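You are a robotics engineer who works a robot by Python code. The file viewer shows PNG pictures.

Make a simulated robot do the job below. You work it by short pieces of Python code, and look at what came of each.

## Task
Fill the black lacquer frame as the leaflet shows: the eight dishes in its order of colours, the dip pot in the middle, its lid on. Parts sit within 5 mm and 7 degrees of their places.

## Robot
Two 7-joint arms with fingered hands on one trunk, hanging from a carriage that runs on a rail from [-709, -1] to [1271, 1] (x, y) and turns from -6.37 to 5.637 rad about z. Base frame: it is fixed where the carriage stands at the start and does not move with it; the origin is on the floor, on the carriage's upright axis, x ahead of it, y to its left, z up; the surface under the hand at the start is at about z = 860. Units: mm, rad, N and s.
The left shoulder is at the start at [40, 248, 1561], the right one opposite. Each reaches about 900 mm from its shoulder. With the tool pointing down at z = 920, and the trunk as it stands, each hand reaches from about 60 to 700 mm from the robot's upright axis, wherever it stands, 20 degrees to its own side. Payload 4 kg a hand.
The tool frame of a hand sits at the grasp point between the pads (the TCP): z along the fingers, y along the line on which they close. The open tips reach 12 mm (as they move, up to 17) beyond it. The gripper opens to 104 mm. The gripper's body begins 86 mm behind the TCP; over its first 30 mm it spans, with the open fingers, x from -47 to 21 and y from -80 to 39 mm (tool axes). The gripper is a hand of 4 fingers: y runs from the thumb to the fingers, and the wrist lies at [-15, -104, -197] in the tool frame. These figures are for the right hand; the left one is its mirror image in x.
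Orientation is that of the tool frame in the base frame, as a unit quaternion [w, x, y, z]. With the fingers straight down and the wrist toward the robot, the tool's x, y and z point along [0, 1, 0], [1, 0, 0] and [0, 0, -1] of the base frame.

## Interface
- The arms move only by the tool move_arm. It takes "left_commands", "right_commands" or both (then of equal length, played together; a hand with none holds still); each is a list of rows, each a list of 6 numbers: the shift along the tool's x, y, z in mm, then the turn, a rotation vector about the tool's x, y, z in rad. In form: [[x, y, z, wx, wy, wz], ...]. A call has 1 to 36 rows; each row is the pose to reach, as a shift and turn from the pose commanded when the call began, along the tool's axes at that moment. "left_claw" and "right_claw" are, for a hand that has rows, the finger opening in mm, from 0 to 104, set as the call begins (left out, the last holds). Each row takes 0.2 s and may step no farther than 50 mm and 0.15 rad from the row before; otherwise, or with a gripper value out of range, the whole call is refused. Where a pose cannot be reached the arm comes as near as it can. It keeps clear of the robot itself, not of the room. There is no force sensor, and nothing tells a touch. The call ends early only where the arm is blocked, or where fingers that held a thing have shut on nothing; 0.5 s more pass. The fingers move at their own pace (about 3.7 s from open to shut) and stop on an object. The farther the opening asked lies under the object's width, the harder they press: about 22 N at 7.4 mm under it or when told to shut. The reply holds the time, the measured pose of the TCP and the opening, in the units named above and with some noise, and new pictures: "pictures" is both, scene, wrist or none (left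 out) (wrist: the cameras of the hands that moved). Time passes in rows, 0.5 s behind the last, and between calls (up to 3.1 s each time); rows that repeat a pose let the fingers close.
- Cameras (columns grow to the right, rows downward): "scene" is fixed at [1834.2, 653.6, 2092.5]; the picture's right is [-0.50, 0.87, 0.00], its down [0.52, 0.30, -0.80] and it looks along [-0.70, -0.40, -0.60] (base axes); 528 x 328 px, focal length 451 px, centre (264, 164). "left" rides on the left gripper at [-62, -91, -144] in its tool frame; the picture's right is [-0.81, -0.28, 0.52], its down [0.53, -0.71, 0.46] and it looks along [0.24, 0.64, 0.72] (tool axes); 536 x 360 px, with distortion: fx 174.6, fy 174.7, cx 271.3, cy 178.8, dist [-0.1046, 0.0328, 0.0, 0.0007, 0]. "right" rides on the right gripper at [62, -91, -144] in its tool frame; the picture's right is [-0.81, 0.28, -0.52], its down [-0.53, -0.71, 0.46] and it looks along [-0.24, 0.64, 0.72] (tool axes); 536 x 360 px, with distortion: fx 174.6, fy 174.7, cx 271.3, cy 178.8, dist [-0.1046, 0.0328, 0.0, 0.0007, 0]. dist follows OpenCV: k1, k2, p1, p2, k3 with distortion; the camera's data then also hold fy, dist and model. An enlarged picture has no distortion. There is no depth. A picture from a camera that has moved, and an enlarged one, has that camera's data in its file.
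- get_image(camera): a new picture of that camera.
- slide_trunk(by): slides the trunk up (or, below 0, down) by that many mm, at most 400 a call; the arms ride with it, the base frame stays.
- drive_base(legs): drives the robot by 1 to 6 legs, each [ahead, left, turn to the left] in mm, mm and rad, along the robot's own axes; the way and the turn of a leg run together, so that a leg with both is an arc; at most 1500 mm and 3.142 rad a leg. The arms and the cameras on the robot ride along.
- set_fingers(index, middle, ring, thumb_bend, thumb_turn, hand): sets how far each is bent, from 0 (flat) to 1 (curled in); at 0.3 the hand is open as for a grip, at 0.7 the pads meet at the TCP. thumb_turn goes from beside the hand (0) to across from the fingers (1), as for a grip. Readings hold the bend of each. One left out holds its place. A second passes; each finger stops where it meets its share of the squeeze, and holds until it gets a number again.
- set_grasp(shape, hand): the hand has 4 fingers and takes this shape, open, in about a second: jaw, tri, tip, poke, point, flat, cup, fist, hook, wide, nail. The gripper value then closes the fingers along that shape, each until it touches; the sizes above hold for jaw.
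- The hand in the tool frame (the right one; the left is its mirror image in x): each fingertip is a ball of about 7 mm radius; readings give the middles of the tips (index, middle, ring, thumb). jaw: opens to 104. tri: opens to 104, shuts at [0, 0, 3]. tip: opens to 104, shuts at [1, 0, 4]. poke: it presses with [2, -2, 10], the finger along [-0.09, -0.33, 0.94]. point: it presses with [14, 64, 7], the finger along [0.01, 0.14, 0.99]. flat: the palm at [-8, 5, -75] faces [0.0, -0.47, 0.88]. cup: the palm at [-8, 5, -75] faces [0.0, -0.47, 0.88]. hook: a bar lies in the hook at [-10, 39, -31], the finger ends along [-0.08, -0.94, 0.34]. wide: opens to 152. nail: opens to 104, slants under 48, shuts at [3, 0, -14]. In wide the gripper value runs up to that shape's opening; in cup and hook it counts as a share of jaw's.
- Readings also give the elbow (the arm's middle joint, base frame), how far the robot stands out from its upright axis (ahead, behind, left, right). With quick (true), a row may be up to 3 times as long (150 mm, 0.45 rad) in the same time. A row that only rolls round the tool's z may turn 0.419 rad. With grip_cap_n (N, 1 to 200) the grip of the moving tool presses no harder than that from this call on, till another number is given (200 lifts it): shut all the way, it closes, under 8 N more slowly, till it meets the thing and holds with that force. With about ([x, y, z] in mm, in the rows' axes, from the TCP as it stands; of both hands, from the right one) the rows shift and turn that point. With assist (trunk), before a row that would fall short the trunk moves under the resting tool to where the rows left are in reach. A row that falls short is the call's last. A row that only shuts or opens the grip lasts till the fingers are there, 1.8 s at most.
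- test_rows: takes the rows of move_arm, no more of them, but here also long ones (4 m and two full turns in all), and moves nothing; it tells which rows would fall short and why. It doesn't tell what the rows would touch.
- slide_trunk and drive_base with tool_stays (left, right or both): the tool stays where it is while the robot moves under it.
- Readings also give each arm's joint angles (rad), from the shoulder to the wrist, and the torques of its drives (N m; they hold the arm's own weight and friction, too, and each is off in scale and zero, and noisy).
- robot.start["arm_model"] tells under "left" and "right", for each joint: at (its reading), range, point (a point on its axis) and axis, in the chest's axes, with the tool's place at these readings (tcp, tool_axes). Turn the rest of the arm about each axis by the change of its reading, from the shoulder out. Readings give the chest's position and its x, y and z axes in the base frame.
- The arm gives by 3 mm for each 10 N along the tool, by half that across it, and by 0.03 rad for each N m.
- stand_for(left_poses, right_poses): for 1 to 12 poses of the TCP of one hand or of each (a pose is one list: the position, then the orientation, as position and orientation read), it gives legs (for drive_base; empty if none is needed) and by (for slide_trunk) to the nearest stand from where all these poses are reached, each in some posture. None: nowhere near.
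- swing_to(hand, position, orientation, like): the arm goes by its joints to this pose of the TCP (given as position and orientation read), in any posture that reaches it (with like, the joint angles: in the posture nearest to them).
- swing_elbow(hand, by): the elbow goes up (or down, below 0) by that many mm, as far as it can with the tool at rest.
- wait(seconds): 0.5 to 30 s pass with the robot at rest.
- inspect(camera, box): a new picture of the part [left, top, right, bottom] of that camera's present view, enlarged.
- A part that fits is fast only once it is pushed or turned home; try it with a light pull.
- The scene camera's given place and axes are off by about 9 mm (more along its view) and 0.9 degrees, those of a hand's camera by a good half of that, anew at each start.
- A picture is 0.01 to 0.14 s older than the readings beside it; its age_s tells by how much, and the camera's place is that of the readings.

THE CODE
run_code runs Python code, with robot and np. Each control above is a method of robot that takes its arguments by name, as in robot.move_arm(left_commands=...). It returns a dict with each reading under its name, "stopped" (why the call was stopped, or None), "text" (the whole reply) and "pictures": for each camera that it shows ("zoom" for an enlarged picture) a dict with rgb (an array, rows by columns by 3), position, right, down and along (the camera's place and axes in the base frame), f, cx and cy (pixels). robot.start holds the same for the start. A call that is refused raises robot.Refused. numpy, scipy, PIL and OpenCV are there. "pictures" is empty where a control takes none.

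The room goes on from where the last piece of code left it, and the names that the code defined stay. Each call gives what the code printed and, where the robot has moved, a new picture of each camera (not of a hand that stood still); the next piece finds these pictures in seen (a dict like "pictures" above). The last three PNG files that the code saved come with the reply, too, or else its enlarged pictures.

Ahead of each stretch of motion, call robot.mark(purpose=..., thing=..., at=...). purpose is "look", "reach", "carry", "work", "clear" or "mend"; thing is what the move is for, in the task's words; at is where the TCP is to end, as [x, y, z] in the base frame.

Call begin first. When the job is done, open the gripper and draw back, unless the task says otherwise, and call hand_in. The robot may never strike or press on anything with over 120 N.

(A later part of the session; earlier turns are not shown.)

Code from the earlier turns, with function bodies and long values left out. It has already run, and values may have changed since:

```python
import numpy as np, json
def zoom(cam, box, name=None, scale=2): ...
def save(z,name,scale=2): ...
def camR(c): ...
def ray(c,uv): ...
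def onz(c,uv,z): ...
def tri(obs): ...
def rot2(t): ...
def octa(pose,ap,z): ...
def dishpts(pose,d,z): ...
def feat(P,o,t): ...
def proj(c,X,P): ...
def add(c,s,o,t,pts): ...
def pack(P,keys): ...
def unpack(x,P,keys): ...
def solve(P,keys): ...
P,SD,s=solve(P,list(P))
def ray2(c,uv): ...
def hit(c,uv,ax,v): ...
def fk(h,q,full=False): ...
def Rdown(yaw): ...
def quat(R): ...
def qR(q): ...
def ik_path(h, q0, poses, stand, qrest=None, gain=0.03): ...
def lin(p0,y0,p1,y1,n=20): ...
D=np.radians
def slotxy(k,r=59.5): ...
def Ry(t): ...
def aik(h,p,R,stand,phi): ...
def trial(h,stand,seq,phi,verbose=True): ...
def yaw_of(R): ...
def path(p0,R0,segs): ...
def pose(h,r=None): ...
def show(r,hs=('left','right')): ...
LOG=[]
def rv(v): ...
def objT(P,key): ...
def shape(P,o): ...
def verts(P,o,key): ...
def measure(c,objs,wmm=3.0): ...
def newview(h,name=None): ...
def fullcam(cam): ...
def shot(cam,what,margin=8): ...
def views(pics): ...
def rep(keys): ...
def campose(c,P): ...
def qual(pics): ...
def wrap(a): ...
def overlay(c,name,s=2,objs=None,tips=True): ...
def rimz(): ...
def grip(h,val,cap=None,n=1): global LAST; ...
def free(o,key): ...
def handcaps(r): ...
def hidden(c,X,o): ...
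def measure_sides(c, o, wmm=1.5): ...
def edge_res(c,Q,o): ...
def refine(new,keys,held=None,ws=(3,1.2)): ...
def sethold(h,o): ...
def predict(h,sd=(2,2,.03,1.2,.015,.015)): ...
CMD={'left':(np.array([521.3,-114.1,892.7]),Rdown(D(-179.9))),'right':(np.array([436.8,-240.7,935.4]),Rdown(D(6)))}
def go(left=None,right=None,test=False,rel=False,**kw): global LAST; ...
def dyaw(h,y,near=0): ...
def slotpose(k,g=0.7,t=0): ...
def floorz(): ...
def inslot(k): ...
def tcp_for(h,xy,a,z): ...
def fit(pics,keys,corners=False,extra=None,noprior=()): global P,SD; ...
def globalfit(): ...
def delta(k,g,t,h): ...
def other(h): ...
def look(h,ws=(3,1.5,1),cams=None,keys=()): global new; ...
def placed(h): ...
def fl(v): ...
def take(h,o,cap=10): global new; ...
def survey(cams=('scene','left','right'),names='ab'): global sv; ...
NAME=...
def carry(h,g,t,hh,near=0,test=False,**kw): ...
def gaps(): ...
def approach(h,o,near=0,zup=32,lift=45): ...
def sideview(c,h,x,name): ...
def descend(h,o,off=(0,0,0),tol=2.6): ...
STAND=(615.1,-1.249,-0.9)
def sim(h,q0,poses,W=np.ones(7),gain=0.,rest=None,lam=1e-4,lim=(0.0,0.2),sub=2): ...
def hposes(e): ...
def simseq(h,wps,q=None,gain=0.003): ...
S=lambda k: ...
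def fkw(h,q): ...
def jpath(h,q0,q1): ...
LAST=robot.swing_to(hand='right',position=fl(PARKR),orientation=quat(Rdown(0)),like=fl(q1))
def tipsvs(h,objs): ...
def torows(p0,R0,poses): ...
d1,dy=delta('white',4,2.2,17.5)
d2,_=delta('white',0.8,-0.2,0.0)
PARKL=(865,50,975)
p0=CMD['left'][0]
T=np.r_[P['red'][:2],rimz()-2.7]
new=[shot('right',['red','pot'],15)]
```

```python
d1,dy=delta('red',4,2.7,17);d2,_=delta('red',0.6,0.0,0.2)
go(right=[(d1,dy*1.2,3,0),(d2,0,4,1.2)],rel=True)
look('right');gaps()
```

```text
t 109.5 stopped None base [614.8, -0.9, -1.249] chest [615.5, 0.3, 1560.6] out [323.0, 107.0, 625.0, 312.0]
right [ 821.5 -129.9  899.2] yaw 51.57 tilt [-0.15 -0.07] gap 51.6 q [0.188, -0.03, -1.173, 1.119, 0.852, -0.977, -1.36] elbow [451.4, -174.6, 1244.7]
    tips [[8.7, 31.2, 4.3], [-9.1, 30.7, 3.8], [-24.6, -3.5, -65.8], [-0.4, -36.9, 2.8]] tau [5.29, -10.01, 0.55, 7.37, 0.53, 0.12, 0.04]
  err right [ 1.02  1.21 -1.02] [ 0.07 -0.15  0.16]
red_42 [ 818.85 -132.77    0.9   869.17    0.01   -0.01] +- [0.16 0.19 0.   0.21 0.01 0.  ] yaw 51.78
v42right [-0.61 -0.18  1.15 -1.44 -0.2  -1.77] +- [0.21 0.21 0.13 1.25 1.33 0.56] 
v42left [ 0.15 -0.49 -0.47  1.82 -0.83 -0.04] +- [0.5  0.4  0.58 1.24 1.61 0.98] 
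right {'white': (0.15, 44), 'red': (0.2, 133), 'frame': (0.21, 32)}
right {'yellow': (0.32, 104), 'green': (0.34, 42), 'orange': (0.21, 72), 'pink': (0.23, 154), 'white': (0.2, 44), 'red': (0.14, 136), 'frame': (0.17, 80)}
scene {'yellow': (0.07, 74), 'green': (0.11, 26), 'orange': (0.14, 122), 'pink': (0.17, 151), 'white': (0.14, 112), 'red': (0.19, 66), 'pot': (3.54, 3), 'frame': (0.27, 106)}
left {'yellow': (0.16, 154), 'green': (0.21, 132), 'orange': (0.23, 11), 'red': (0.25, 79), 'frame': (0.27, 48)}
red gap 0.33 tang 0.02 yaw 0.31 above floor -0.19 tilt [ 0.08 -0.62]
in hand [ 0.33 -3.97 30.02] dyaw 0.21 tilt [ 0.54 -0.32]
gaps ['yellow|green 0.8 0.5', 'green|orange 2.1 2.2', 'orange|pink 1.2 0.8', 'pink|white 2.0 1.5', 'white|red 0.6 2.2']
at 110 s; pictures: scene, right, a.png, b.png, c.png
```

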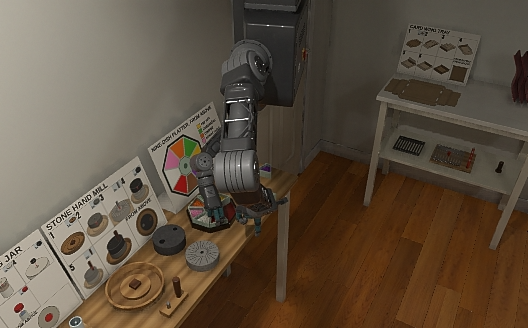

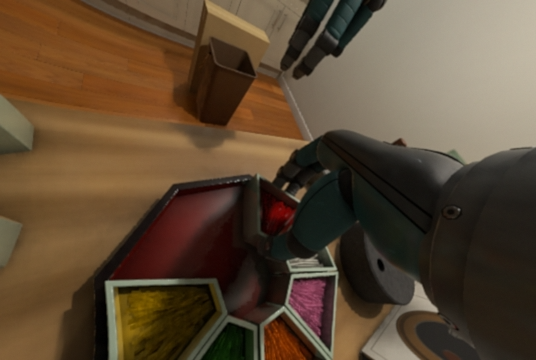

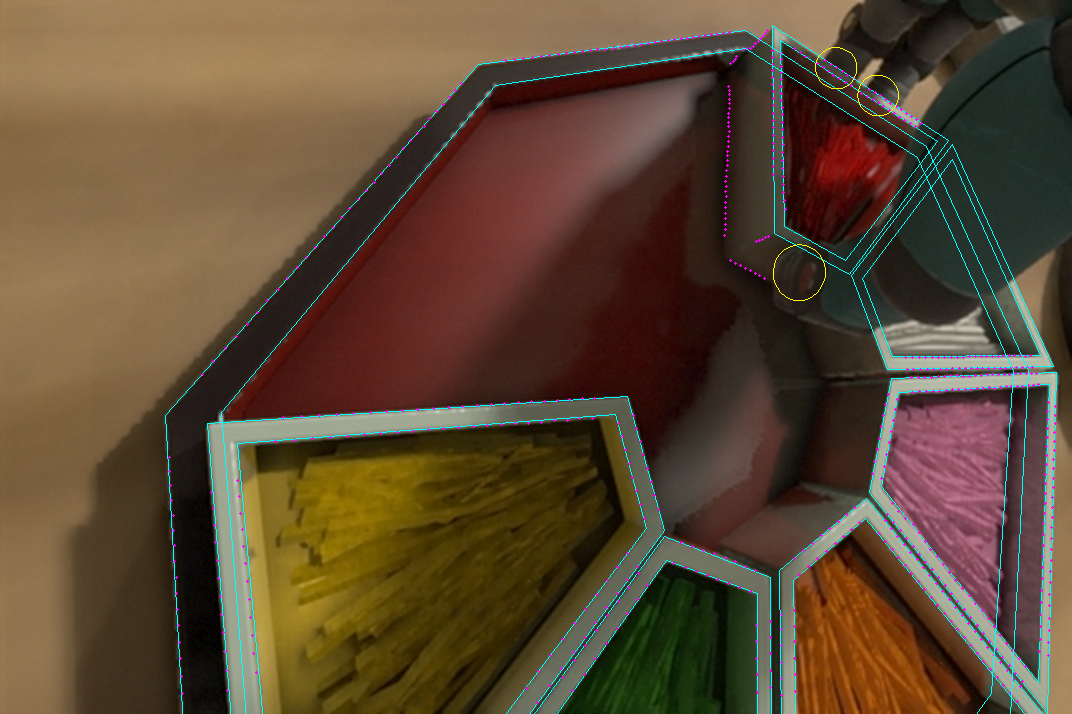

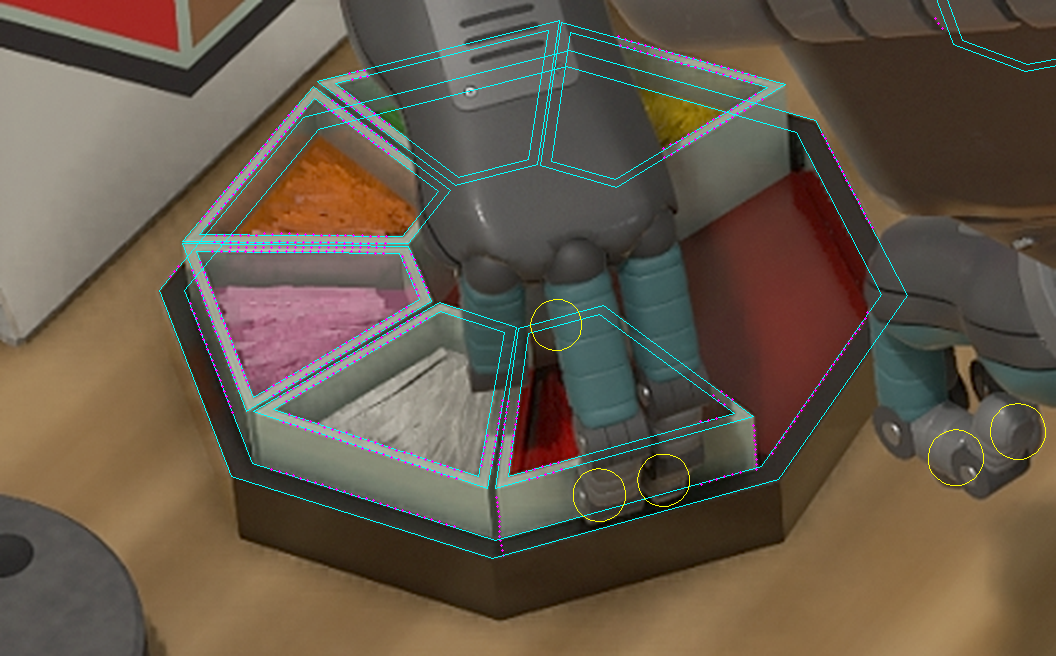

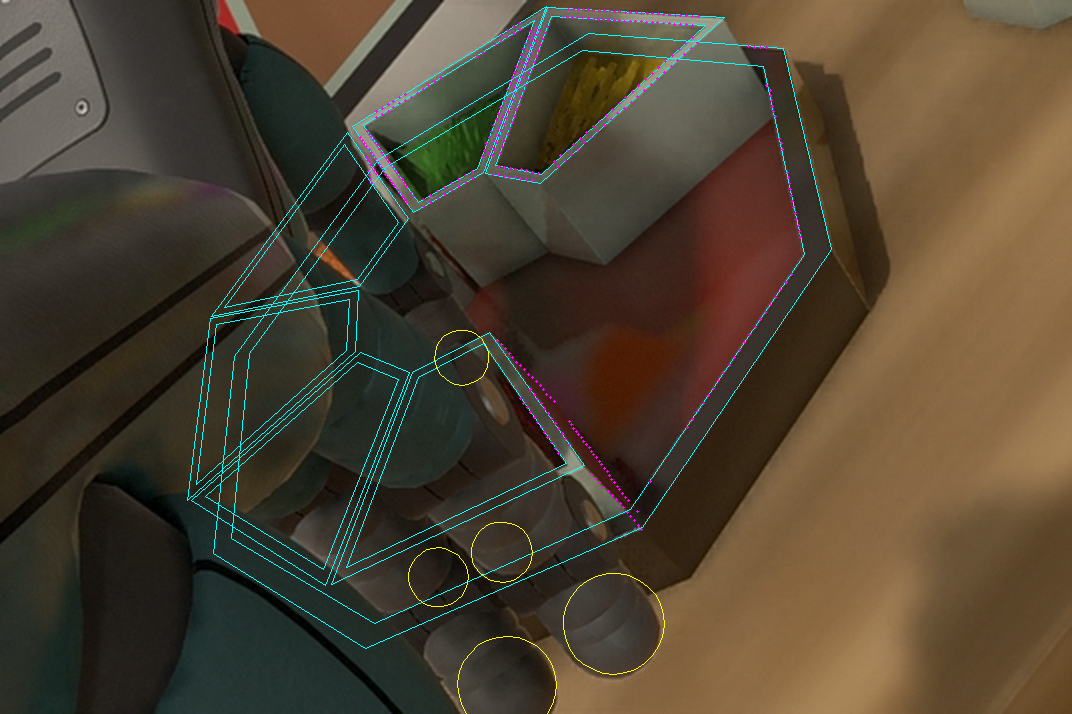

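```python
robot.mark(purpose='clear',thing=NAME['red'],at=fl(CMD['right'][0]+[0,0,45]))
grip('right',68);placed('right')
T=np.r_[P['brown'][:2],rimz()-2.7]
robot.mark(purpose='reach',thing=NAME['brown'],at=fl(T))
p0=CMD['right'][0]
go(right=[(p0+[0,0,45],0,4,0),(np.r_[P['purple'][:2],rimz()+32],dyaw('right',P['purple'][2]),12,1)],left=[(CMD['left'][0],0,7,0),(T+[0,0,30],dyaw('left',P['brown'][2]),11,0)])
survey();gaps()
new=[shot('left',['brown','pot'],15)];refine(new,[]);qual(new);tipsvs('left',['brown']);overlay(new[0],'c.png')
simseq('left',[('brown slot',S('brown'),-88)])
```

```text
t 110.8 stopped None base [614.8, -0.9, -1.249] chest [615.5, 0.3, 1560.6] out [322.0, 107.0, 625.0, 312.0]
right [ 820.5 -129.8  899.4] yaw 51.57 tilt [-0.15 -0.07] gap 68.0 q [0.187, -0.03, -1.173, 1.119, 0.852, -0.977, -1.36] elbow [452.8, -172.9, 1247.2]
    tips [[8.5, 41.1, 4.5], [-9.0, 41.2, 4.1], [-24.3, -7.6, -56.1], [0.2, -43.9, 3.4]] tau [6.22, -10.54, 0.71, 7.13, 0.53, 0.1, -0.01]
t 114.8 stopped None base [614.8, -0.9, -1.249] chest [615.4, 0.2, 1560.5] out [270.0, 98.0, 452.0, 600.0]
left [606.  -35.8 922.1] yaw -175.06 tilt [0.08 0.08] gap 68.7 q [0.443, 0.494, -2.011, 1.78, 0.141, -0.525, 0.126] elbow [1024.3, -30.2, 1284.7]
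    tips [[-8.9, 39.9, 3.4], [9.2, 41.0, 3.3], [24.6, -7.2, -56.0], [0.1, -41.1, 2.8]] tau [4.17, 0.06, 1.6, 6.91, 0.12, 0.67, -0.06]
right [ 436.9 -127.8  926.9] yaw 6.89 tilt [ 0.01 -0.16] gap 67.9 q [-0.525, 1.061, -0.888, 1.906, 0.831, -0.182, -0.862] elbow [113.0, -132.3, 1394.6]
    tips [[8.5, 41.1, 4.5], [-9.0, 41.2, 4.1], [-24.3, -7.6, -56.1], [0.4, -42.2, 3.0]] tau [-1.56, 10.86, -0.23, 5.47, 0.22, 0.53, -0.03]
  err left [-0.02 -0.87  0.06] [-0.08 -0.08 -0.05]
  err right [-0.49 -0.62  0.16] [-0.16 -0.01  0.02]
yellow gap 1.25 tang 0.56 yaw 0.35
green gap 0.67 tang -0.12 yaw 0.07
orange gap 1.24 tang 0.48 yaw -0.08
pink gap 0.78 tang 0.20 yaw -0.55
white gap 1.01 tang 0.53 yaw -0.95
red gap 0.33 tang 0.33 yaw 0.14
scene {'yellow': (0.14, 154), 'green': (0.21, 122), 'orange': (0.13, 154), 'pink': (0.2, 153), 'white': (0.16, 154), 'red': (0.17, 149), 'pot': (0.21, 55), 'frame': (0.23, 113)}
left {'yellow': (0.17, 112), 'green': (0.2, 54), 'brown': (0.16, 124), 'pot': (0.36, 32), 'frame': (0.52, 60)}
right {'yellow': (0.15, 59), 'orange': (0.16, 29), 'pink': (0.18, 122), 'white': (0.24, 146), 'red': (0.23, 154), 'brown': (0.09, 34), 'pot': (0.13, 86), 'frame': (0.62, 61)}
gaps ['yellow|green 0.9 0.7', 'green|orange 2.0 2.0', 'orange|pink 1.3 0.9', 'pink|white 1.9 1.6', 'white|red 1.0 2.3']
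left {'brown': (0.08, 128), 'pot': (0.16, 32)}
TCP by vision [607.1  -35.98 922.48] minus command [ 1.08 -1.05  0.44]
brown [[10.9, -28.1], [-13.3, -28.1], [-37.3, 30.2], [35.0, 30.1]]
brown slot   -263 [ 1.58 -0.39 -2.57  1.82  0.01  0.39  0.23] elbow [ 821. -281. 1540.] min y -281.0
at 115 s; pictures: scene, right, left, a.png, b.png, c.png
```

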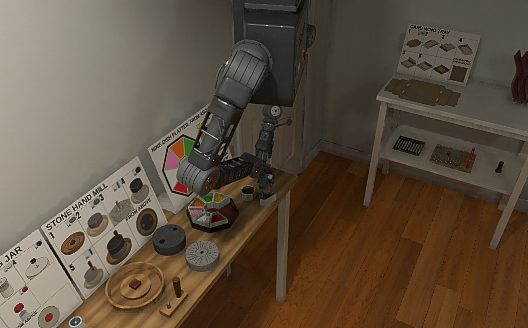

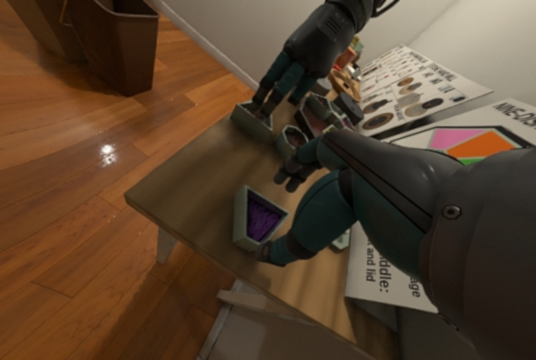

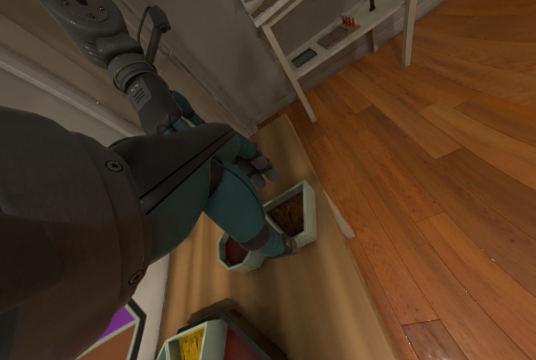

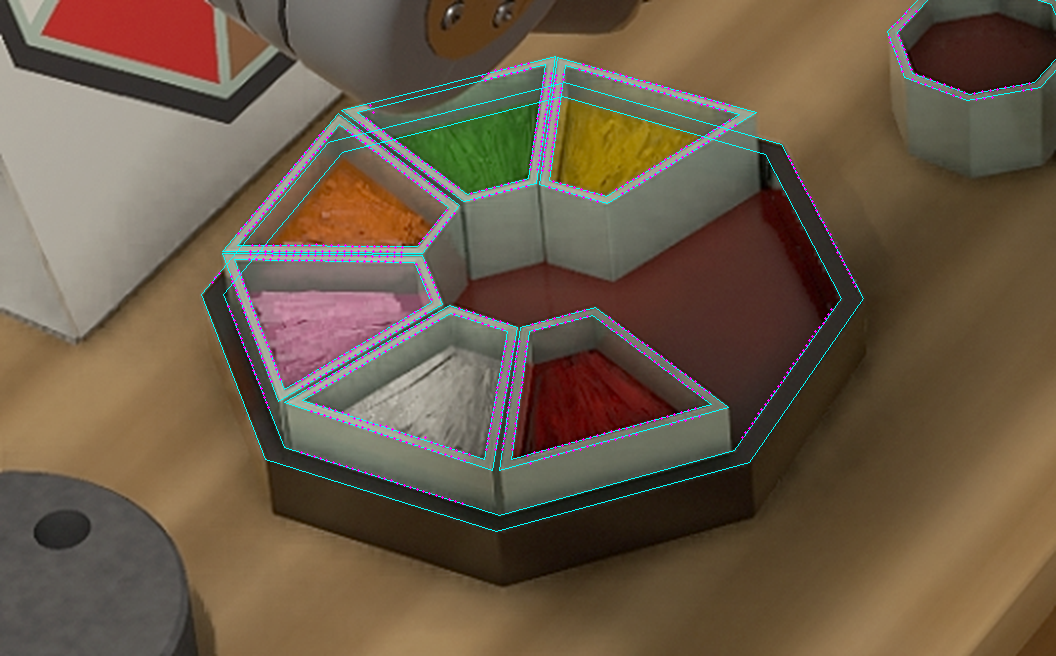

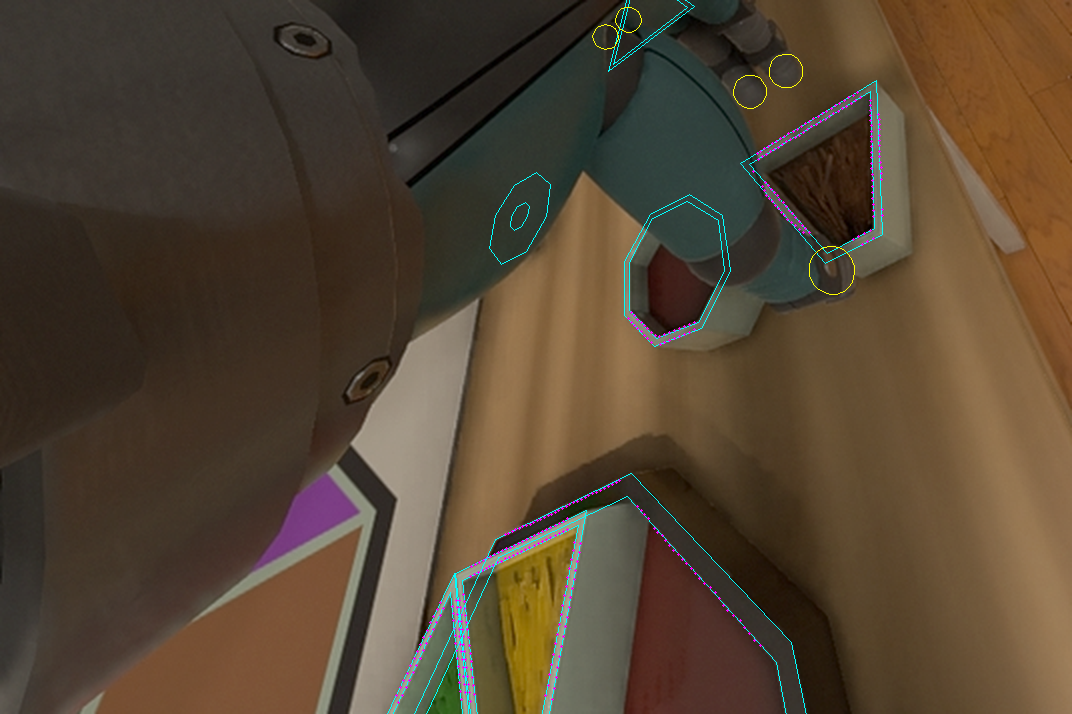

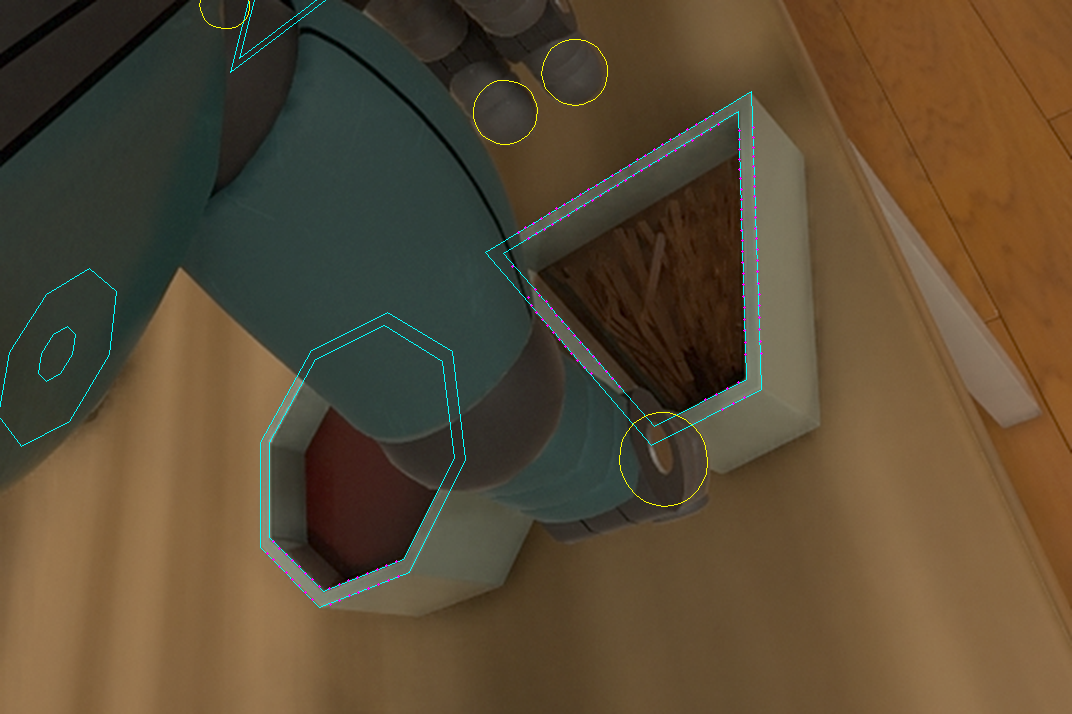

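```python
def carrysegs(h,o,near,order='sync'):
    p0=CMD[h][0].copy();xy,a=slotpose(o,3,0);dy=dyaw(h,a,near);n=int(max(10,np.ceil(abs(dy)/0.142)+3));top=950
    if order=='sync': return [((p0[0],p0[1],top),0,4,0),((*xy,top),dy,n,1.5),((*xy,900),0,5,1.5)]
    if order=='movefirst': return [((p0[0],p0[1],top),0,4,0),((*xy,top),0,11,1.5),((*xy,top),dy,n,6),((*xy,900),0,5,1.5)]
    if order=='turnfirst': return [((p0[0],p0[1],top),0,4,0),((p0[0],p0[1],top),dy,n,1.5),((*xy,top),0,11,6),((*xy,900),0,5,1.5)]
for h,o,near in (('left','brown',-88),('right','purple',134)):
    p,R=CMD[h]
    for order in ('sync','movefirst','turnfirst'):
        s=carrysegs(h,o,near,order);print(h,order);go(**{h:s},test=True)
        o_=sim(h,LAST[h+'_joint angles'],path(p,R,s));E=np.array([a[1] for a in o_]);print('   now',o_[-1][0],E[-1].round(),E[:,1].min().round())
    for phi in (0.3,0.6,0.9,1.2,1.5):
        q,e=aik(h,p,R,STAND,phi);o_=sim(h,q,path(p,R,carrysegs(h,o,near)));E=np.array([a[1] for a in o_]);print('   phi',phi,q,e.round(),'->',o_[-1][0],E[-1].round(),E[:,1].min().round())
```

```text
left sync
20 rows: every row is in reach
   now [ 1.4  -0.27 -2.57  1.64 -0.39  0.46  0.51] [ 855. -276. 1488.] -282.0
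left movefirst
25 rows: every row is in reach
   now [ 1.28 -0.12 -2.57  1.54 -0.8   0.57  0.78] [ 898. -263. 1450.] -284.0
left turnfirst
25 rows: every row is in reach
   now [ 1.19 -0.02 -2.57  1.49 -1.03  0.67  0.9 ] [ 930. -245. 1420.] -282.0
   phi 0.3 [-0.77  0.09 -0.54  1.78  0.4  -0.96 -1.58] [ 810.  240. 1308.] -> [-0.01  0.29 -0.91  1.47  0.57 -1.75 -2.51] [ 935.   49. 1242.] 49.0
   phi 0.6 [-0.64  0.26 -0.72  1.78  0.44 -0.88 -1.36] [ 869.  224. 1291.] -> [ 0.11  0.36 -1.09  1.47  0.73 -1.68 -2.41] [ 964.   25. 1251.] 25.0
   phi 0.9 [-0.48  0.4  -0.93  1.78  0.45 -0.79 -1.12] [ 924.  192. 1278.] -> [ 0.25  0.42 -1.28  1.47  0.89 -1.59 -2.32] [ 989.   -5. 1263.] -5.0
   phi 1.2 [-0.27  0.51 -1.18  1.78  0.43 -0.71 -0.85] [ 969.  147. 1271.] -> [ 0.42  0.44 -1.53  1.47  1.06 -1.46 -2.24] [1009.  -44. 1281.] -44.0
   phi 1.5 [-0.02  0.56 -1.47  1.78  0.38 -0.63 -0.55] [1002.   91. 1270.] -> [ 0.66  0.42 -1.85  1.47  1.29 -1.28 -2.16] [1020.  -98. 1311.] -99.0
right sync
26 rows: every row is in reach
   now [ 0.48 -0.2  -1.66  0.86  1.02 -1.57 -2.45] [ 527. -221. 1283.] -254.0
right movefirst
31 rows: every row is in reach
   now [ 0.46 -0.2  -1.61  0.86  0.96 -1.59 -2.46] [ 525. -215. 1280.] -238.0
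right turnfirst
31 rows: every row is in reach
   now [ 0.43 -0.2  -1.56  0.86  0.91 -1.61 -2.47] [ 523. -210. 1277.] -253.0
   phi 0.3 [-0.98  0.27  0.01  1.91  1.02 -0.89 -1.8 ] [ 233.   86. 1361.] -> [ 0.25 -0.23 -1.22  0.86  0.51 -1.72 -2.61] [ 517. -164. 1263.] -166.0
   phi 0.6 [-0.96  0.52 -0.16  1.91  1.1  -0.69 -1.63] [ 175.   38. 1372.] -> [ 0.3  -0.21 -1.32  0.86  0.63 -1.69 -2.56] [ 517. -179. 1266.] -186.0
   phi 0.9 [-0.87  0.77 -0.38  1.91  1.12 -0.47 -1.44] [ 133.  -28. 1384.] -> [ 0.35 -0.2  -1.42  0.86  0.75 -1.66 -2.52] [ 518. -192. 1269.] -205.0
   phi 1.2 [-0.65  1.   -0.72  1.91  0.99 -0.25 -1.09] [ 113. -105. 1393.] -> [ 0.43 -0.2  -1.56  0.86  0.9  -1.61 -2.48] [ 523. -209. 1276.] -231.0
   phi 1.5 [-0.16  1.14 -1.33  1.91 -0.14 -0.12  0.26] [ 118. -188. 1400.] -> [ 0.91 -0.4  -2.55  0.87 -1.08  1.14  0.71] [ 595. -274. 1360.] -414.0
at 115 s; pictures: scene
```

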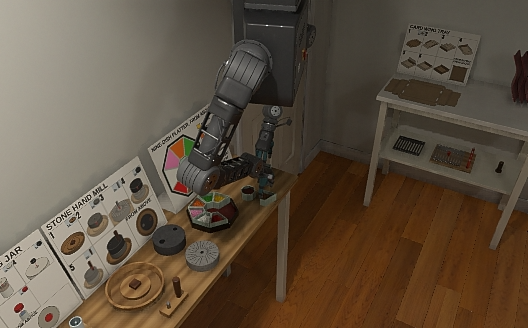

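```python
LAST=robot.swing_elbow(hand='left',by=-20);LOG.append(LAST);show(LAST,['left'])
robot.mark(purpose='reach',thing=NAME['purple'],at=fl([*P['purple'][:2],rimz()-2.7]))
LAST=robot.swing_elbow(hand='right',by=-20);LOG.append(LAST);show(LAST,['right'])
for h,o,near in (('left','brown',-88),('right','purple',134)):
    p,R=CMD[h];print(h,pose(h)[0]-p)
    o_=sim(h,LAST[h+'_joint angles'],path(p,R,carrysegs(h,o,near)));E=np.array([a[1] for a in o_]);print('   now',o_[-1][0],E[-1].round(),E[:,1].min().round())
```

```text
t 116.0 stopped None base [614.8, -0.9, -1.249] chest [615.5, 0.2, 1561.2] out [269.0, 99.0, 462.0, 600.0]
left [606.7 -34.9 922.6] yaw -175.06 tilt [-0.08 -0.08] gap 68.7 q [0.017, 0.567, -1.51, 1.782, 0.372, -0.618, -0.508] elbow [1004.8, 83.4, 1272.0]
    tips [[-8.9, 39.9, 3.4], [9.2, 41.0, 3.3], [24.6, -7.2, -56.0], [0.1, -41.1, 2.8]] tau [1.42, -0.17, 0.45, 7.41, 0.13, 0.49, -0.04]
t 117.6 stopped None base [614.8, -0.9, -1.249] chest [615.7, 0.4, 1561.1] out [270.0, 232.0, 462.0, 521.0]
right [ 438.3 -127.8  927.1] yaw 6.97 tilt [-0.08 -0.09] gap 67.9 q [-0.92, 0.663, -0.276, 1.906, 1.126, -0.565, -1.541] elbow [148.8, 4.3, 1375.8]
    tips [[8.5, 41.1, 4.5], [-9.0, 41.2, 4.1], [-24.3, -7.6, -56.1], [0.4, -42.2, 3.0]] tau [-5.02, 6.31, -0.05, 5.85, 0.28, 0.06, 0.03]
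left [-0.72 -1.57  0.06]
   now [ 0.7   0.41 -1.91  1.47  1.33 -1.24 -2.15] [1020. -108. 1317.] -110.0
right [ 0.91 -0.62  0.36]
   now [ 0.33 -0.21 -1.38  0.86  0.7  -1.68 -2.54] [ 518. -186. 1268.] -197.0
at 118 s; pictures: scene
```

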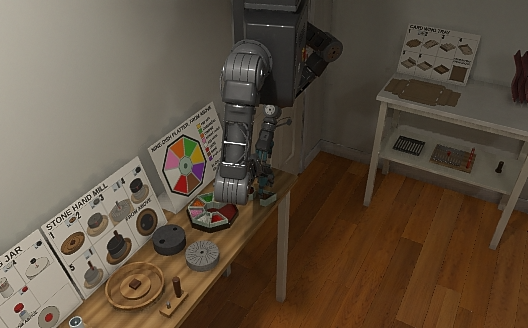

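```python
robot.mark(purpose='reach',thing=NAME['brown'],at=fl(T))
descend('left','brown',(0,0.5,0),3)
take('left','brown')
assert 48<LAST['left_finger_gap']<57
carry('left',6,8,22,near=-88)
look('left',(4,1.5,1));gaps()
```

```text
t 118.8 stopped None base [614.8, -0.9, -1.249] chest [615.8, 0.4, 1561.1] out [270.0, 232.0, 451.0, 521.0]
left [605.8 -35.  891.7] yaw -175.06 tilt [-0.16 -0.01] gap 68.7 q [0.03, 0.524, -1.531, 1.662, 0.398, -0.541, -0.534] elbow [996.0, 77.9, 1264.5]
    tips [[-8.9, 39.9, 3.4], [9.2, 41.0, 3.3], [24.6, -7.2, -56.0], [0.1, -41.1, 2.8]] tau [0.77, -0.77, 0.03, 6.93, 0.28, 0.55, -0.08]
  err left [-0.22 -0.57 -0.34] [-0.01  0.16 -0.05]
t 120.5 stopped None base [614.8, -0.9, -1.249] chest [615.8, 0.4, 1561.1] out [270.0, 232.0, 451.0, 522.0]
left [606.1 -34.8 891.5] yaw -174.97 tilt [-0.16 -0.01] gap 52.5 q [0.03, 0.524, -1.531, 1.66, 0.398, -0.539, -0.534] elbow [993.7, 74.5, 1265.0]
    tips [[-8.6, 32.5, 4.0], [9.2, 33.3, 4.4], [24.6, -6.2, -62.4], [0.2, -35.0, 2.8]] tau [0.99, -1.2, 0.6, 7.28, 0.15, 0.63, -0.07]
left {'brown': (0.11, 128), 'pot': (0.09, 32)}
shift [ 1.54  0.17 -0.   -0.06 -0.    0.  ]
in hand [ 0.09 -1.55 30.06] dyaw -0.15 tilt [-0.09  0.03]
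turn -88.37138428117294 14 [ 766.72 -124.91  921.42]
t 125.0 stopped None base [614.8, -0.9, -1.249] chest [615.8, 0.5, 1560.9] out [327.0, 232.0, 432.0, 522.0]
left [ 766.8 -123.7  922.3] yaw 96.77 tilt [-0.46 -0.03] gap 51.7 q [0.698, 0.428, -1.866, 1.538, 1.309, -1.295, -2.105] elbow [1027.2, -104.8, 1320.2]
    tips [[-8.6, 32.5, 4.0], [9.2, 33.3, 4.4], [24.4, -3.7, -65.8], [0.2, -35.0, 2.8]] tau [9.42, -0.48, 3.95, 4.77, 0.43, -0.25, -0.03]
  err left [0.08 1.21 0.88] [0.46 0.03 0.15]
brown_49 [ 767.39 -125.68    1.7   890.82    0.      0.01] +- [0.1  0.09 0.   0.08 0.   0.  ] yaw 97.15
v49left [ 1.15 -0.74  0.72  0.04  1.46  0.39] +- [0.12 0.21 0.09 1.19 0.66 0.4 ] 
v49right [-0.26 -0.14 -0.34 -1.64 -0.94  1.49] +- [0.4  0.37 0.48 1.38 0.93 0.7 ] 
left {'yellow': (0.25, 32), 'pink': (0.26, 6), 'white': (0.58, 51), 'red': (0.27, 150), 'brown': (0.26, 146), 'pot': (0.16, 58)}
left {'yellow': (0.25, 151), 'green': (0.26, 100), 'orange': (0.2, 72), 'pink': (0.33, 129), 'white': (0.29, 147), 'red': (0.17, 154), 'brown': (0.18, 144), 'pot': (0.16, 8), 'frame': (0.29, 53)}
scene {'yellow': (0.27, 46), 'green': (0.3, 108), 'orange': (0.09, 152), 'pink': (0.27, 151), 'white': (0.21, 154), 'red': (0.14, 153), 'brown': (0.15, 160), 'pot': (0.27, 27), 'frame': (0.31, 77)}
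right {'yellow': (0.3, 56), 'orange': (0.06, 20), 'pink': (0.27, 113), 'white': (0.24, 62), 'brown': (0.24, 194), 'pot': (0.13, 86), 'frame': (0.55, 38)}
brown gap 5.29 tang 7.34 yaw 0.69 above floor 21.46 tilt [ 0.33 -0.15]
in hand [-0.34 -2.28 31.46] dyaw 0.39 tilt [0.12 0.34]
gaps ['yellow|green 0.9 0.7', 'green|orange 2.0 2.0', 'orange|pink 1.3 0.9', 'pink|white 1.9 1.6', 'white|red 1.0 2.3', 'red|brown 6.3 7.0']
at 125 s; pictures: scene, left, a.png, b.png, c.png
```

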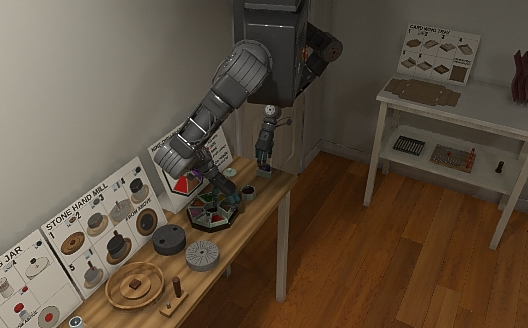

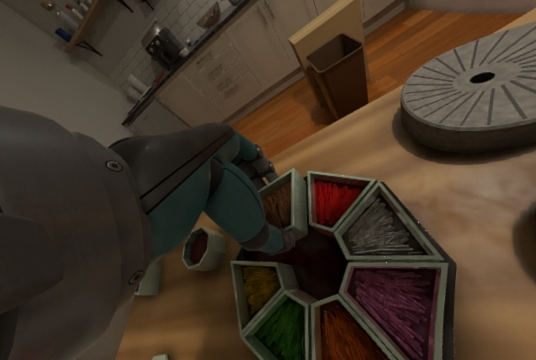

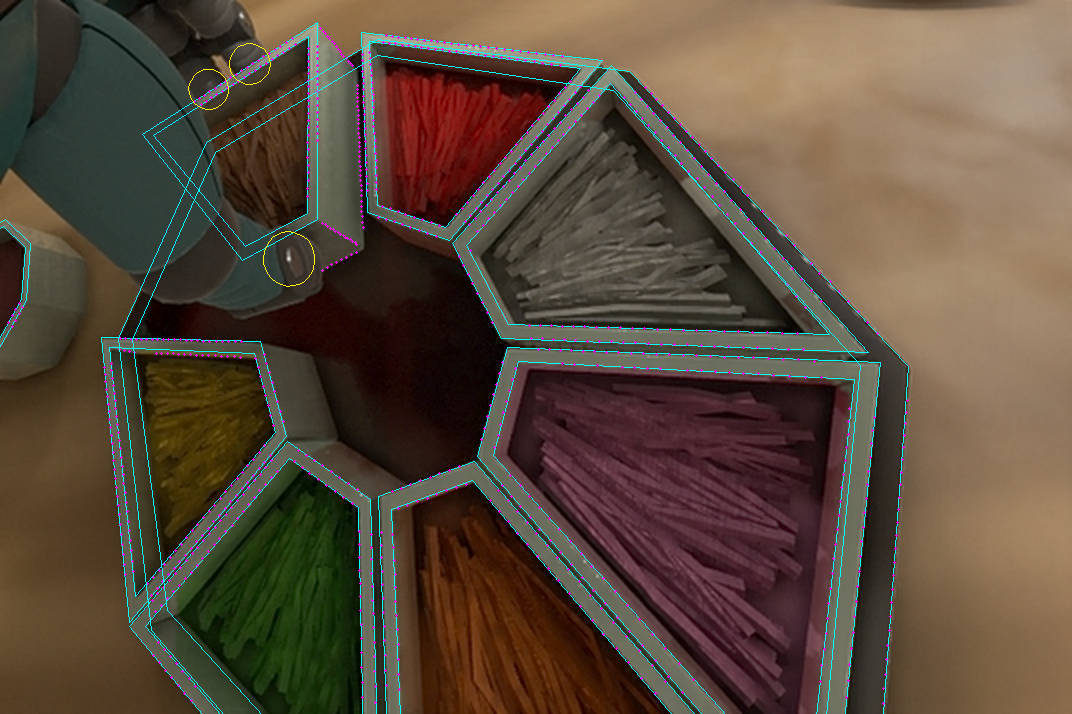

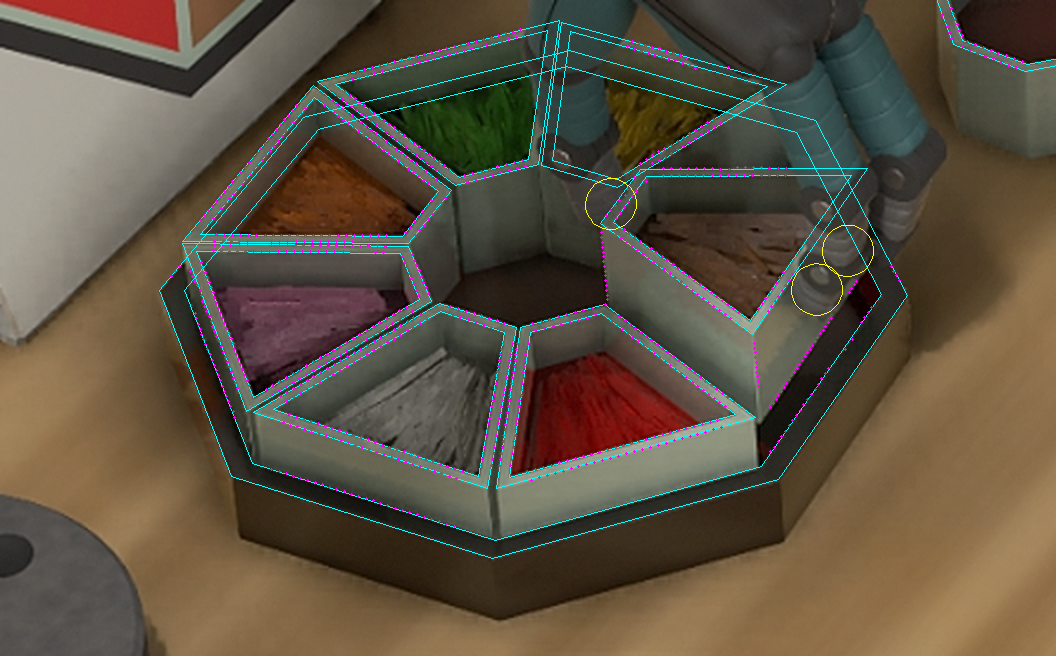

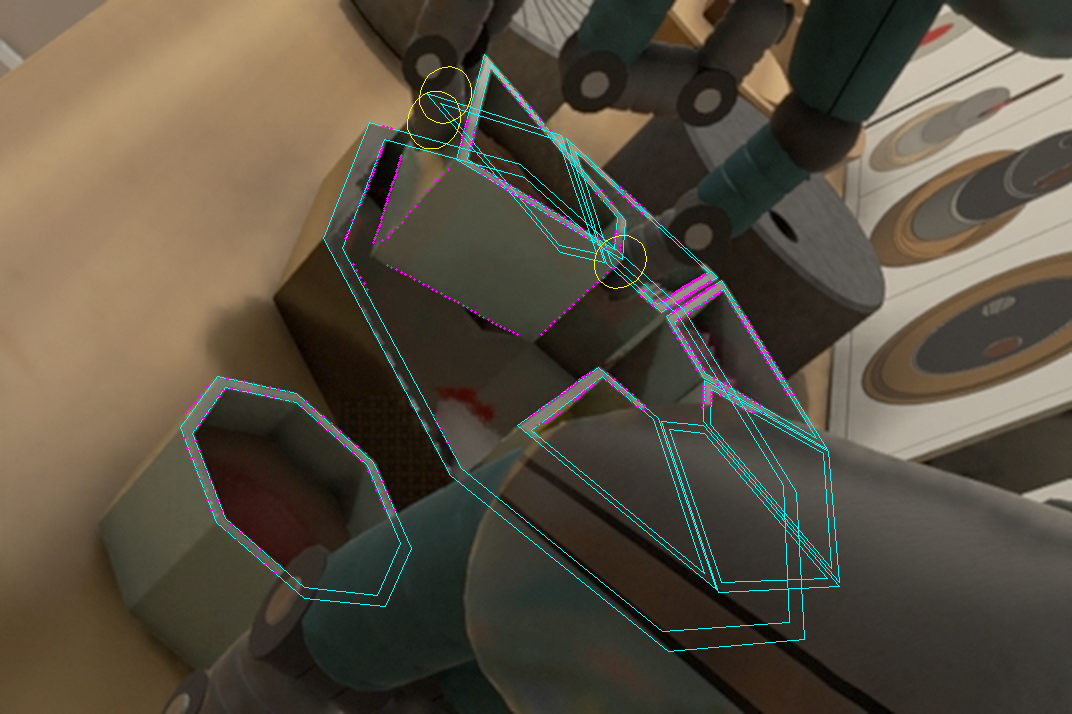

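```python
d1,dy=delta('brown',4,2.3,17);d2,_=delta('brown',0.7,-0.9,0.3)
go(left=[(d1,dy*0.7,3,0),(d2,0,4,1.2)],rel=True)
look('left');gaps()
```

```text
t 126.6 stopped None base [614.8, -0.9, -1.249] chest [615.8, 0.5, 1560.9] out [325.0, 232.0, 430.0, 522.0]
left [ 774.5 -119.5  901. ] yaw 96.19 tilt [-0.34 -0.02] gap 51.7 q [0.67, 0.417, -1.874, 1.473, 1.299, -1.267, -2.152] elbow [1021.9, -101.3, 1311.9]
    tips [[-8.6, 32.5, 4.0], [9.2, 33.3, 4.4], [24.4, -3.7, -65.8], [0.2, -35.0, 2.8]] tau [9.21, -0.14, 3.88, 5.11, 0.45, -0.38, -0.08]
  err left [ 0.12 -0.08  0.74] [0.34 0.02 0.05]
brown_50 [ 774.58 -120.12    1.68  870.14    0.      0.01] +- [0.19 0.11 0.   0.08 0.   0.  ] yaw 96.49
v50left [ 0.42 -0.51 -0.03  1.18  1.17 -1.38] +- [0.14 0.18 0.09 1.17 0.87 0.48] 
v50right [-0.38 -0.05 -0.19 -1.95 -0.67  1.52] +- [0.42 0.35 0.51 1.14 0.84 0.67] 
left {'yellow': (0.32, 25), 'white': (0.42, 65), 'red': (0.36, 154), 'brown': (0.29, 93), 'pot': (0.53, 16), 'frame': (0.31, 4)}
left {'yellow': (0.2, 154), 'green': (0.24, 76), 'orange': (0.25, 54), 'pink': (0.43, 111), 'white': (0.27, 149), 'red': (0.2, 153), 'brown': (0.11, 94), 'frame': (0.26, 51)}
scene {'yellow': (0.5, 21), 'green': (0.3, 106), 'orange': (0.1, 153), 'pink': (0.27, 151), 'white': (0.22, 154), 'red': (0.17, 152), 'brown': (0.22, 134), 'pot': (0.28, 27), 'frame': (0.28, 56)}
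right {'yellow': (0.18, 51), 'orange': (0.13, 25), 'pink': (0.22, 115), 'white': (0.17, 92), 'red': (0.29, 59), 'brown': (0.43, 161), 'pot': (0.14, 86), 'frame': (0.75, 41)}
brown gap 0.58 tang -0.43 yaw 0.03 above floor 0.78 tilt [ 0.39 -0.24]
in hand [ 0.   -0.81 30.86] dyaw 0.30 tilt [0.19 0.41]
gaps ['yellow|green 0.9 0.7', 'green|orange 2.0 2.0', 'orange|pink 1.3 0.9', 'pink|white 1.9 1.6', 'white|red 1.0 2.3', 'red|brown 1.2 1.1']
at 127 s; pictures: scene, left, a.png, b.png, c.png
```

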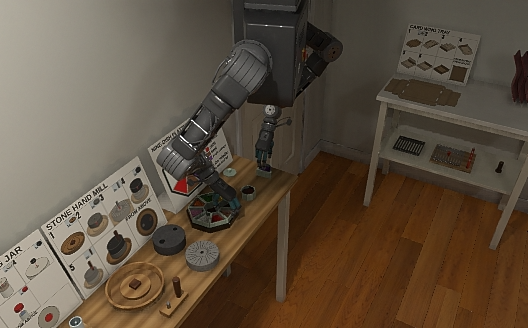

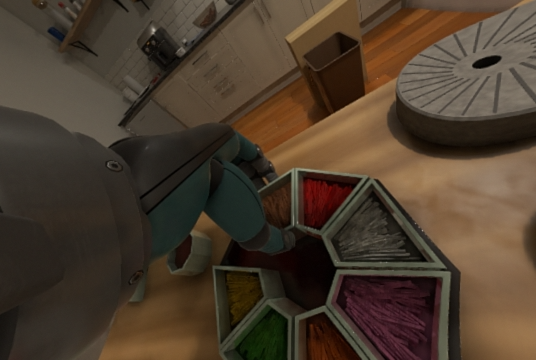

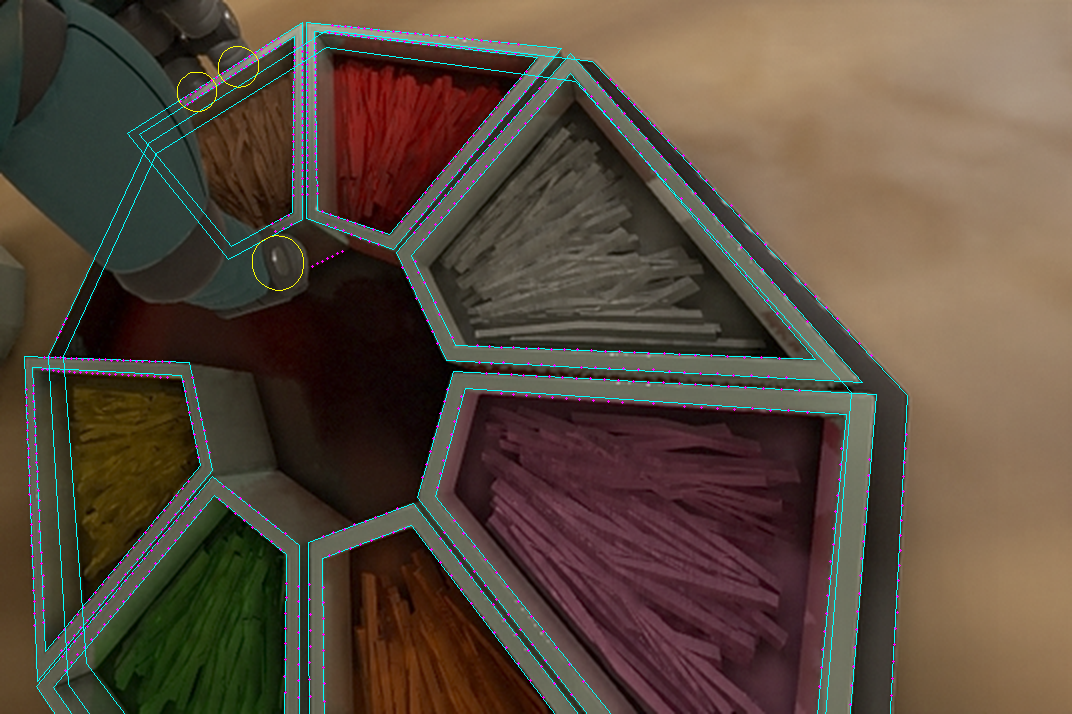

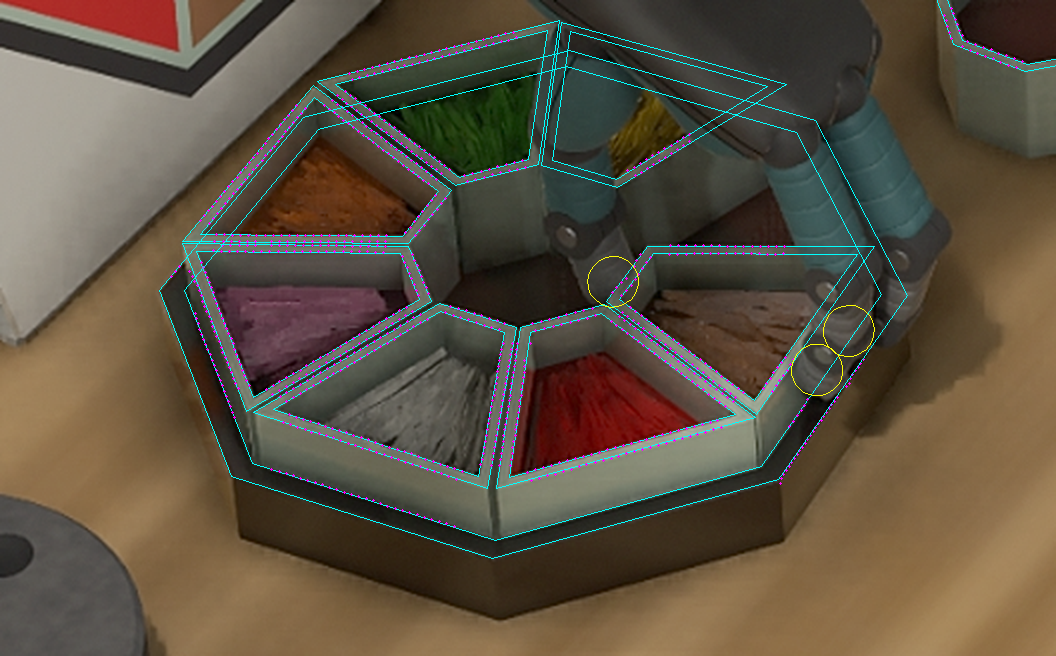

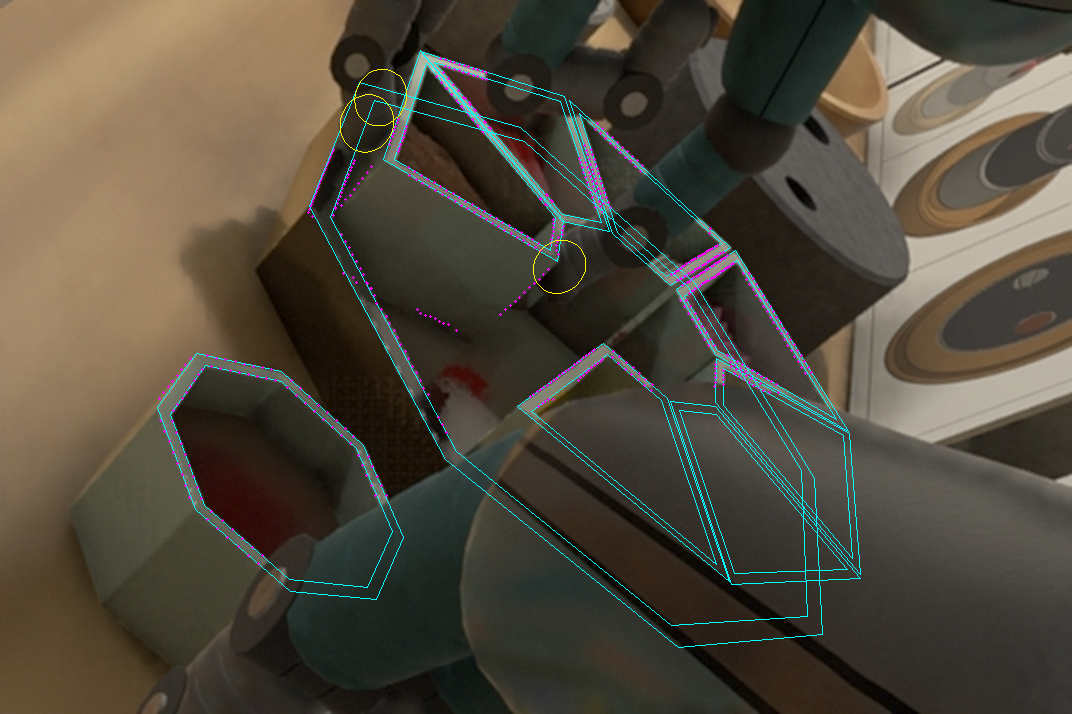

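```python
PARKL=(860,40,975)
robot.mark(purpose='clear',thing=NAME['brown'],at=fl(PARKL))
grip('left',68);placed('left')
p0=CMD['left'][0];T=np.r_[P['purple'][:2],rimz()-2.5]+[-0.5,0.5,0]
go(left=[(p0+[0,0,45],0,4,0),(PARKL,dyaw('left',D(-135),130),19,1)],right=[(CMD['right'][0],0,16,0),(T,dyaw('right',P['purple'][2]),6,0)])
assert np.abs(pose('right')[0]-T).max()<3
robot.mark(purpose='reach',thing=NAME['purple'],at=fl(T))
take('right','purple')
survey(('scene','left'));gaps()
```

```text
t 127.9 stopped None base [614.8, -0.9, -1.249] chest [615.8, 0.4, 1560.9] out [325.0, 232.0, 430.0, 522.0]
left [ 774.4 -119.6  901. ] yaw 96.19 tilt [-0.34 -0.02] gap 68.6 q [0.67, 0.417, -1.874, 1.473, 1.299, -1.267, -2.152] elbow [1021.9, -101.3, 1311.9]
    tips [[-8.6, 41.1, 3.4], [8.5, 41.0, 3.7], [25.4, -7.7, -55.7], [-0.5, -42.4, 3.1]] tau [9.45, 0.02, 3.77, 4.61, 0.45, -0.35, -0.06]
t 133.7 stopped None base [614.8, -0.9, -1.249] chest [615.8, 0.4, 1561.2] out [270.0, 221.0, 613.0, 511.0]
left [860.3  39.9 975.4] yaw -135.18 tilt [ 0.17 -0.19] gap 68.2 q [-1.051, 1.096, -0.442, 2.059, 0.058, -0.075, -0.01] elbow [1090.3, 248.5, 1459.2]
    tips [[-8.6, 41.1, 3.4], [8.5, 41.0, 3.7], [25.4, -7.7, -55.7], [-0.5, -42.4, 3.1]] tau [-3.41, 4.0, -0.12, 5.34, 0.01, 0.59, -0.13]
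right [ 438.  -126.9  891.8] yaw 6.97 tilt [-0.15 -0.17] gap 67.9 q [-0.831, 0.63, -0.335, 1.768, 1.197, -0.538, -1.639] elbow [162.9, -3.0, 1357.7]
    tips [[8.5, 41.1, 4.5], [-9.0, 41.2, 4.1], [-24.3, -7.6, -56.1], [0.4, -42.2, 3.0]] tau [-5.36, 6.35, 0.16, 5.4, 0.35, -0.18, 0.03]
  err left [ 0.3 -0.1  0.4] [ 0.26  0.02 -0.18]
  err right [ 1.11 -0.22 -0.44] [-0.15 -0.17  0.09]
t 135.2 stopped None base [614.8, -0.9, -1.249] chest [615.8, 0.4, 1561.2] out [269.0, 221.0, 613.0, 511.0]
right [ 438.1 -127.   891.7] yaw 6.97 tilt [ 0.01 -0.16] gap 52.9 q [-0.831, 0.63, -0.337, 1.768, 1.197, -0.538, -1.639] elbow [162.9, -3.0, 1357.7]
    tips [[8.4, 33.9, 4.1], [-9.0, 33.1, 3.9], [-25.5, -6.9, -62.0], [0.2, -35.4, 3.2]] tau [-5.44, 5.69, 0.25, 5.51, 0.24, -0.16, 0.02]
right {'purple': (0.22, 158)}
shift [ 0.73  0.36 -0.   -0.05 -0.   -0.  ]
in hand [ 0.26  0.04 30.26] dyaw -0.35 tilt [-0.11 -0.01]
yellow gap 1.32 tang 0.59 yaw 0.27
green gap 0.65 tang -0.14 yaw 0.05
orange gap 1.19 tang 0.49 yaw -0.11
pink gap 0.77 tang 0.19 yaw -0.49
white gap 1.03 tang 0.57 yaw -1.03
red gap 0.29 tang 0.14 yaw 0.17
brown gap 0.99 tang -0.72 yaw -0.11
scene {'yellow': (0.09, 154), 'green': (0.11, 154), 'orange': (0.14, 154), 'pink': (0.2, 153), 'white': (0.16, 154), 'red': (0.21, 154), 'brown': (0.16, 154), 'pot': (0.26, 29), 'frame': (0.18, 91)}
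left {'yellow': (0.13, 46), 'frame': (0.58, 34)}
gaps ['yellow|green 0.8 0.7', 'green|orange 2.1 2.0', 'orange|pink 1.3 1.0', 'pink|white 2.0 1.5', 'white|red 0.8 2.2', 'red|brown 1.0 0.8']
at 135 s; pictures: scene, right, left, c.png, a.png, b.png
```

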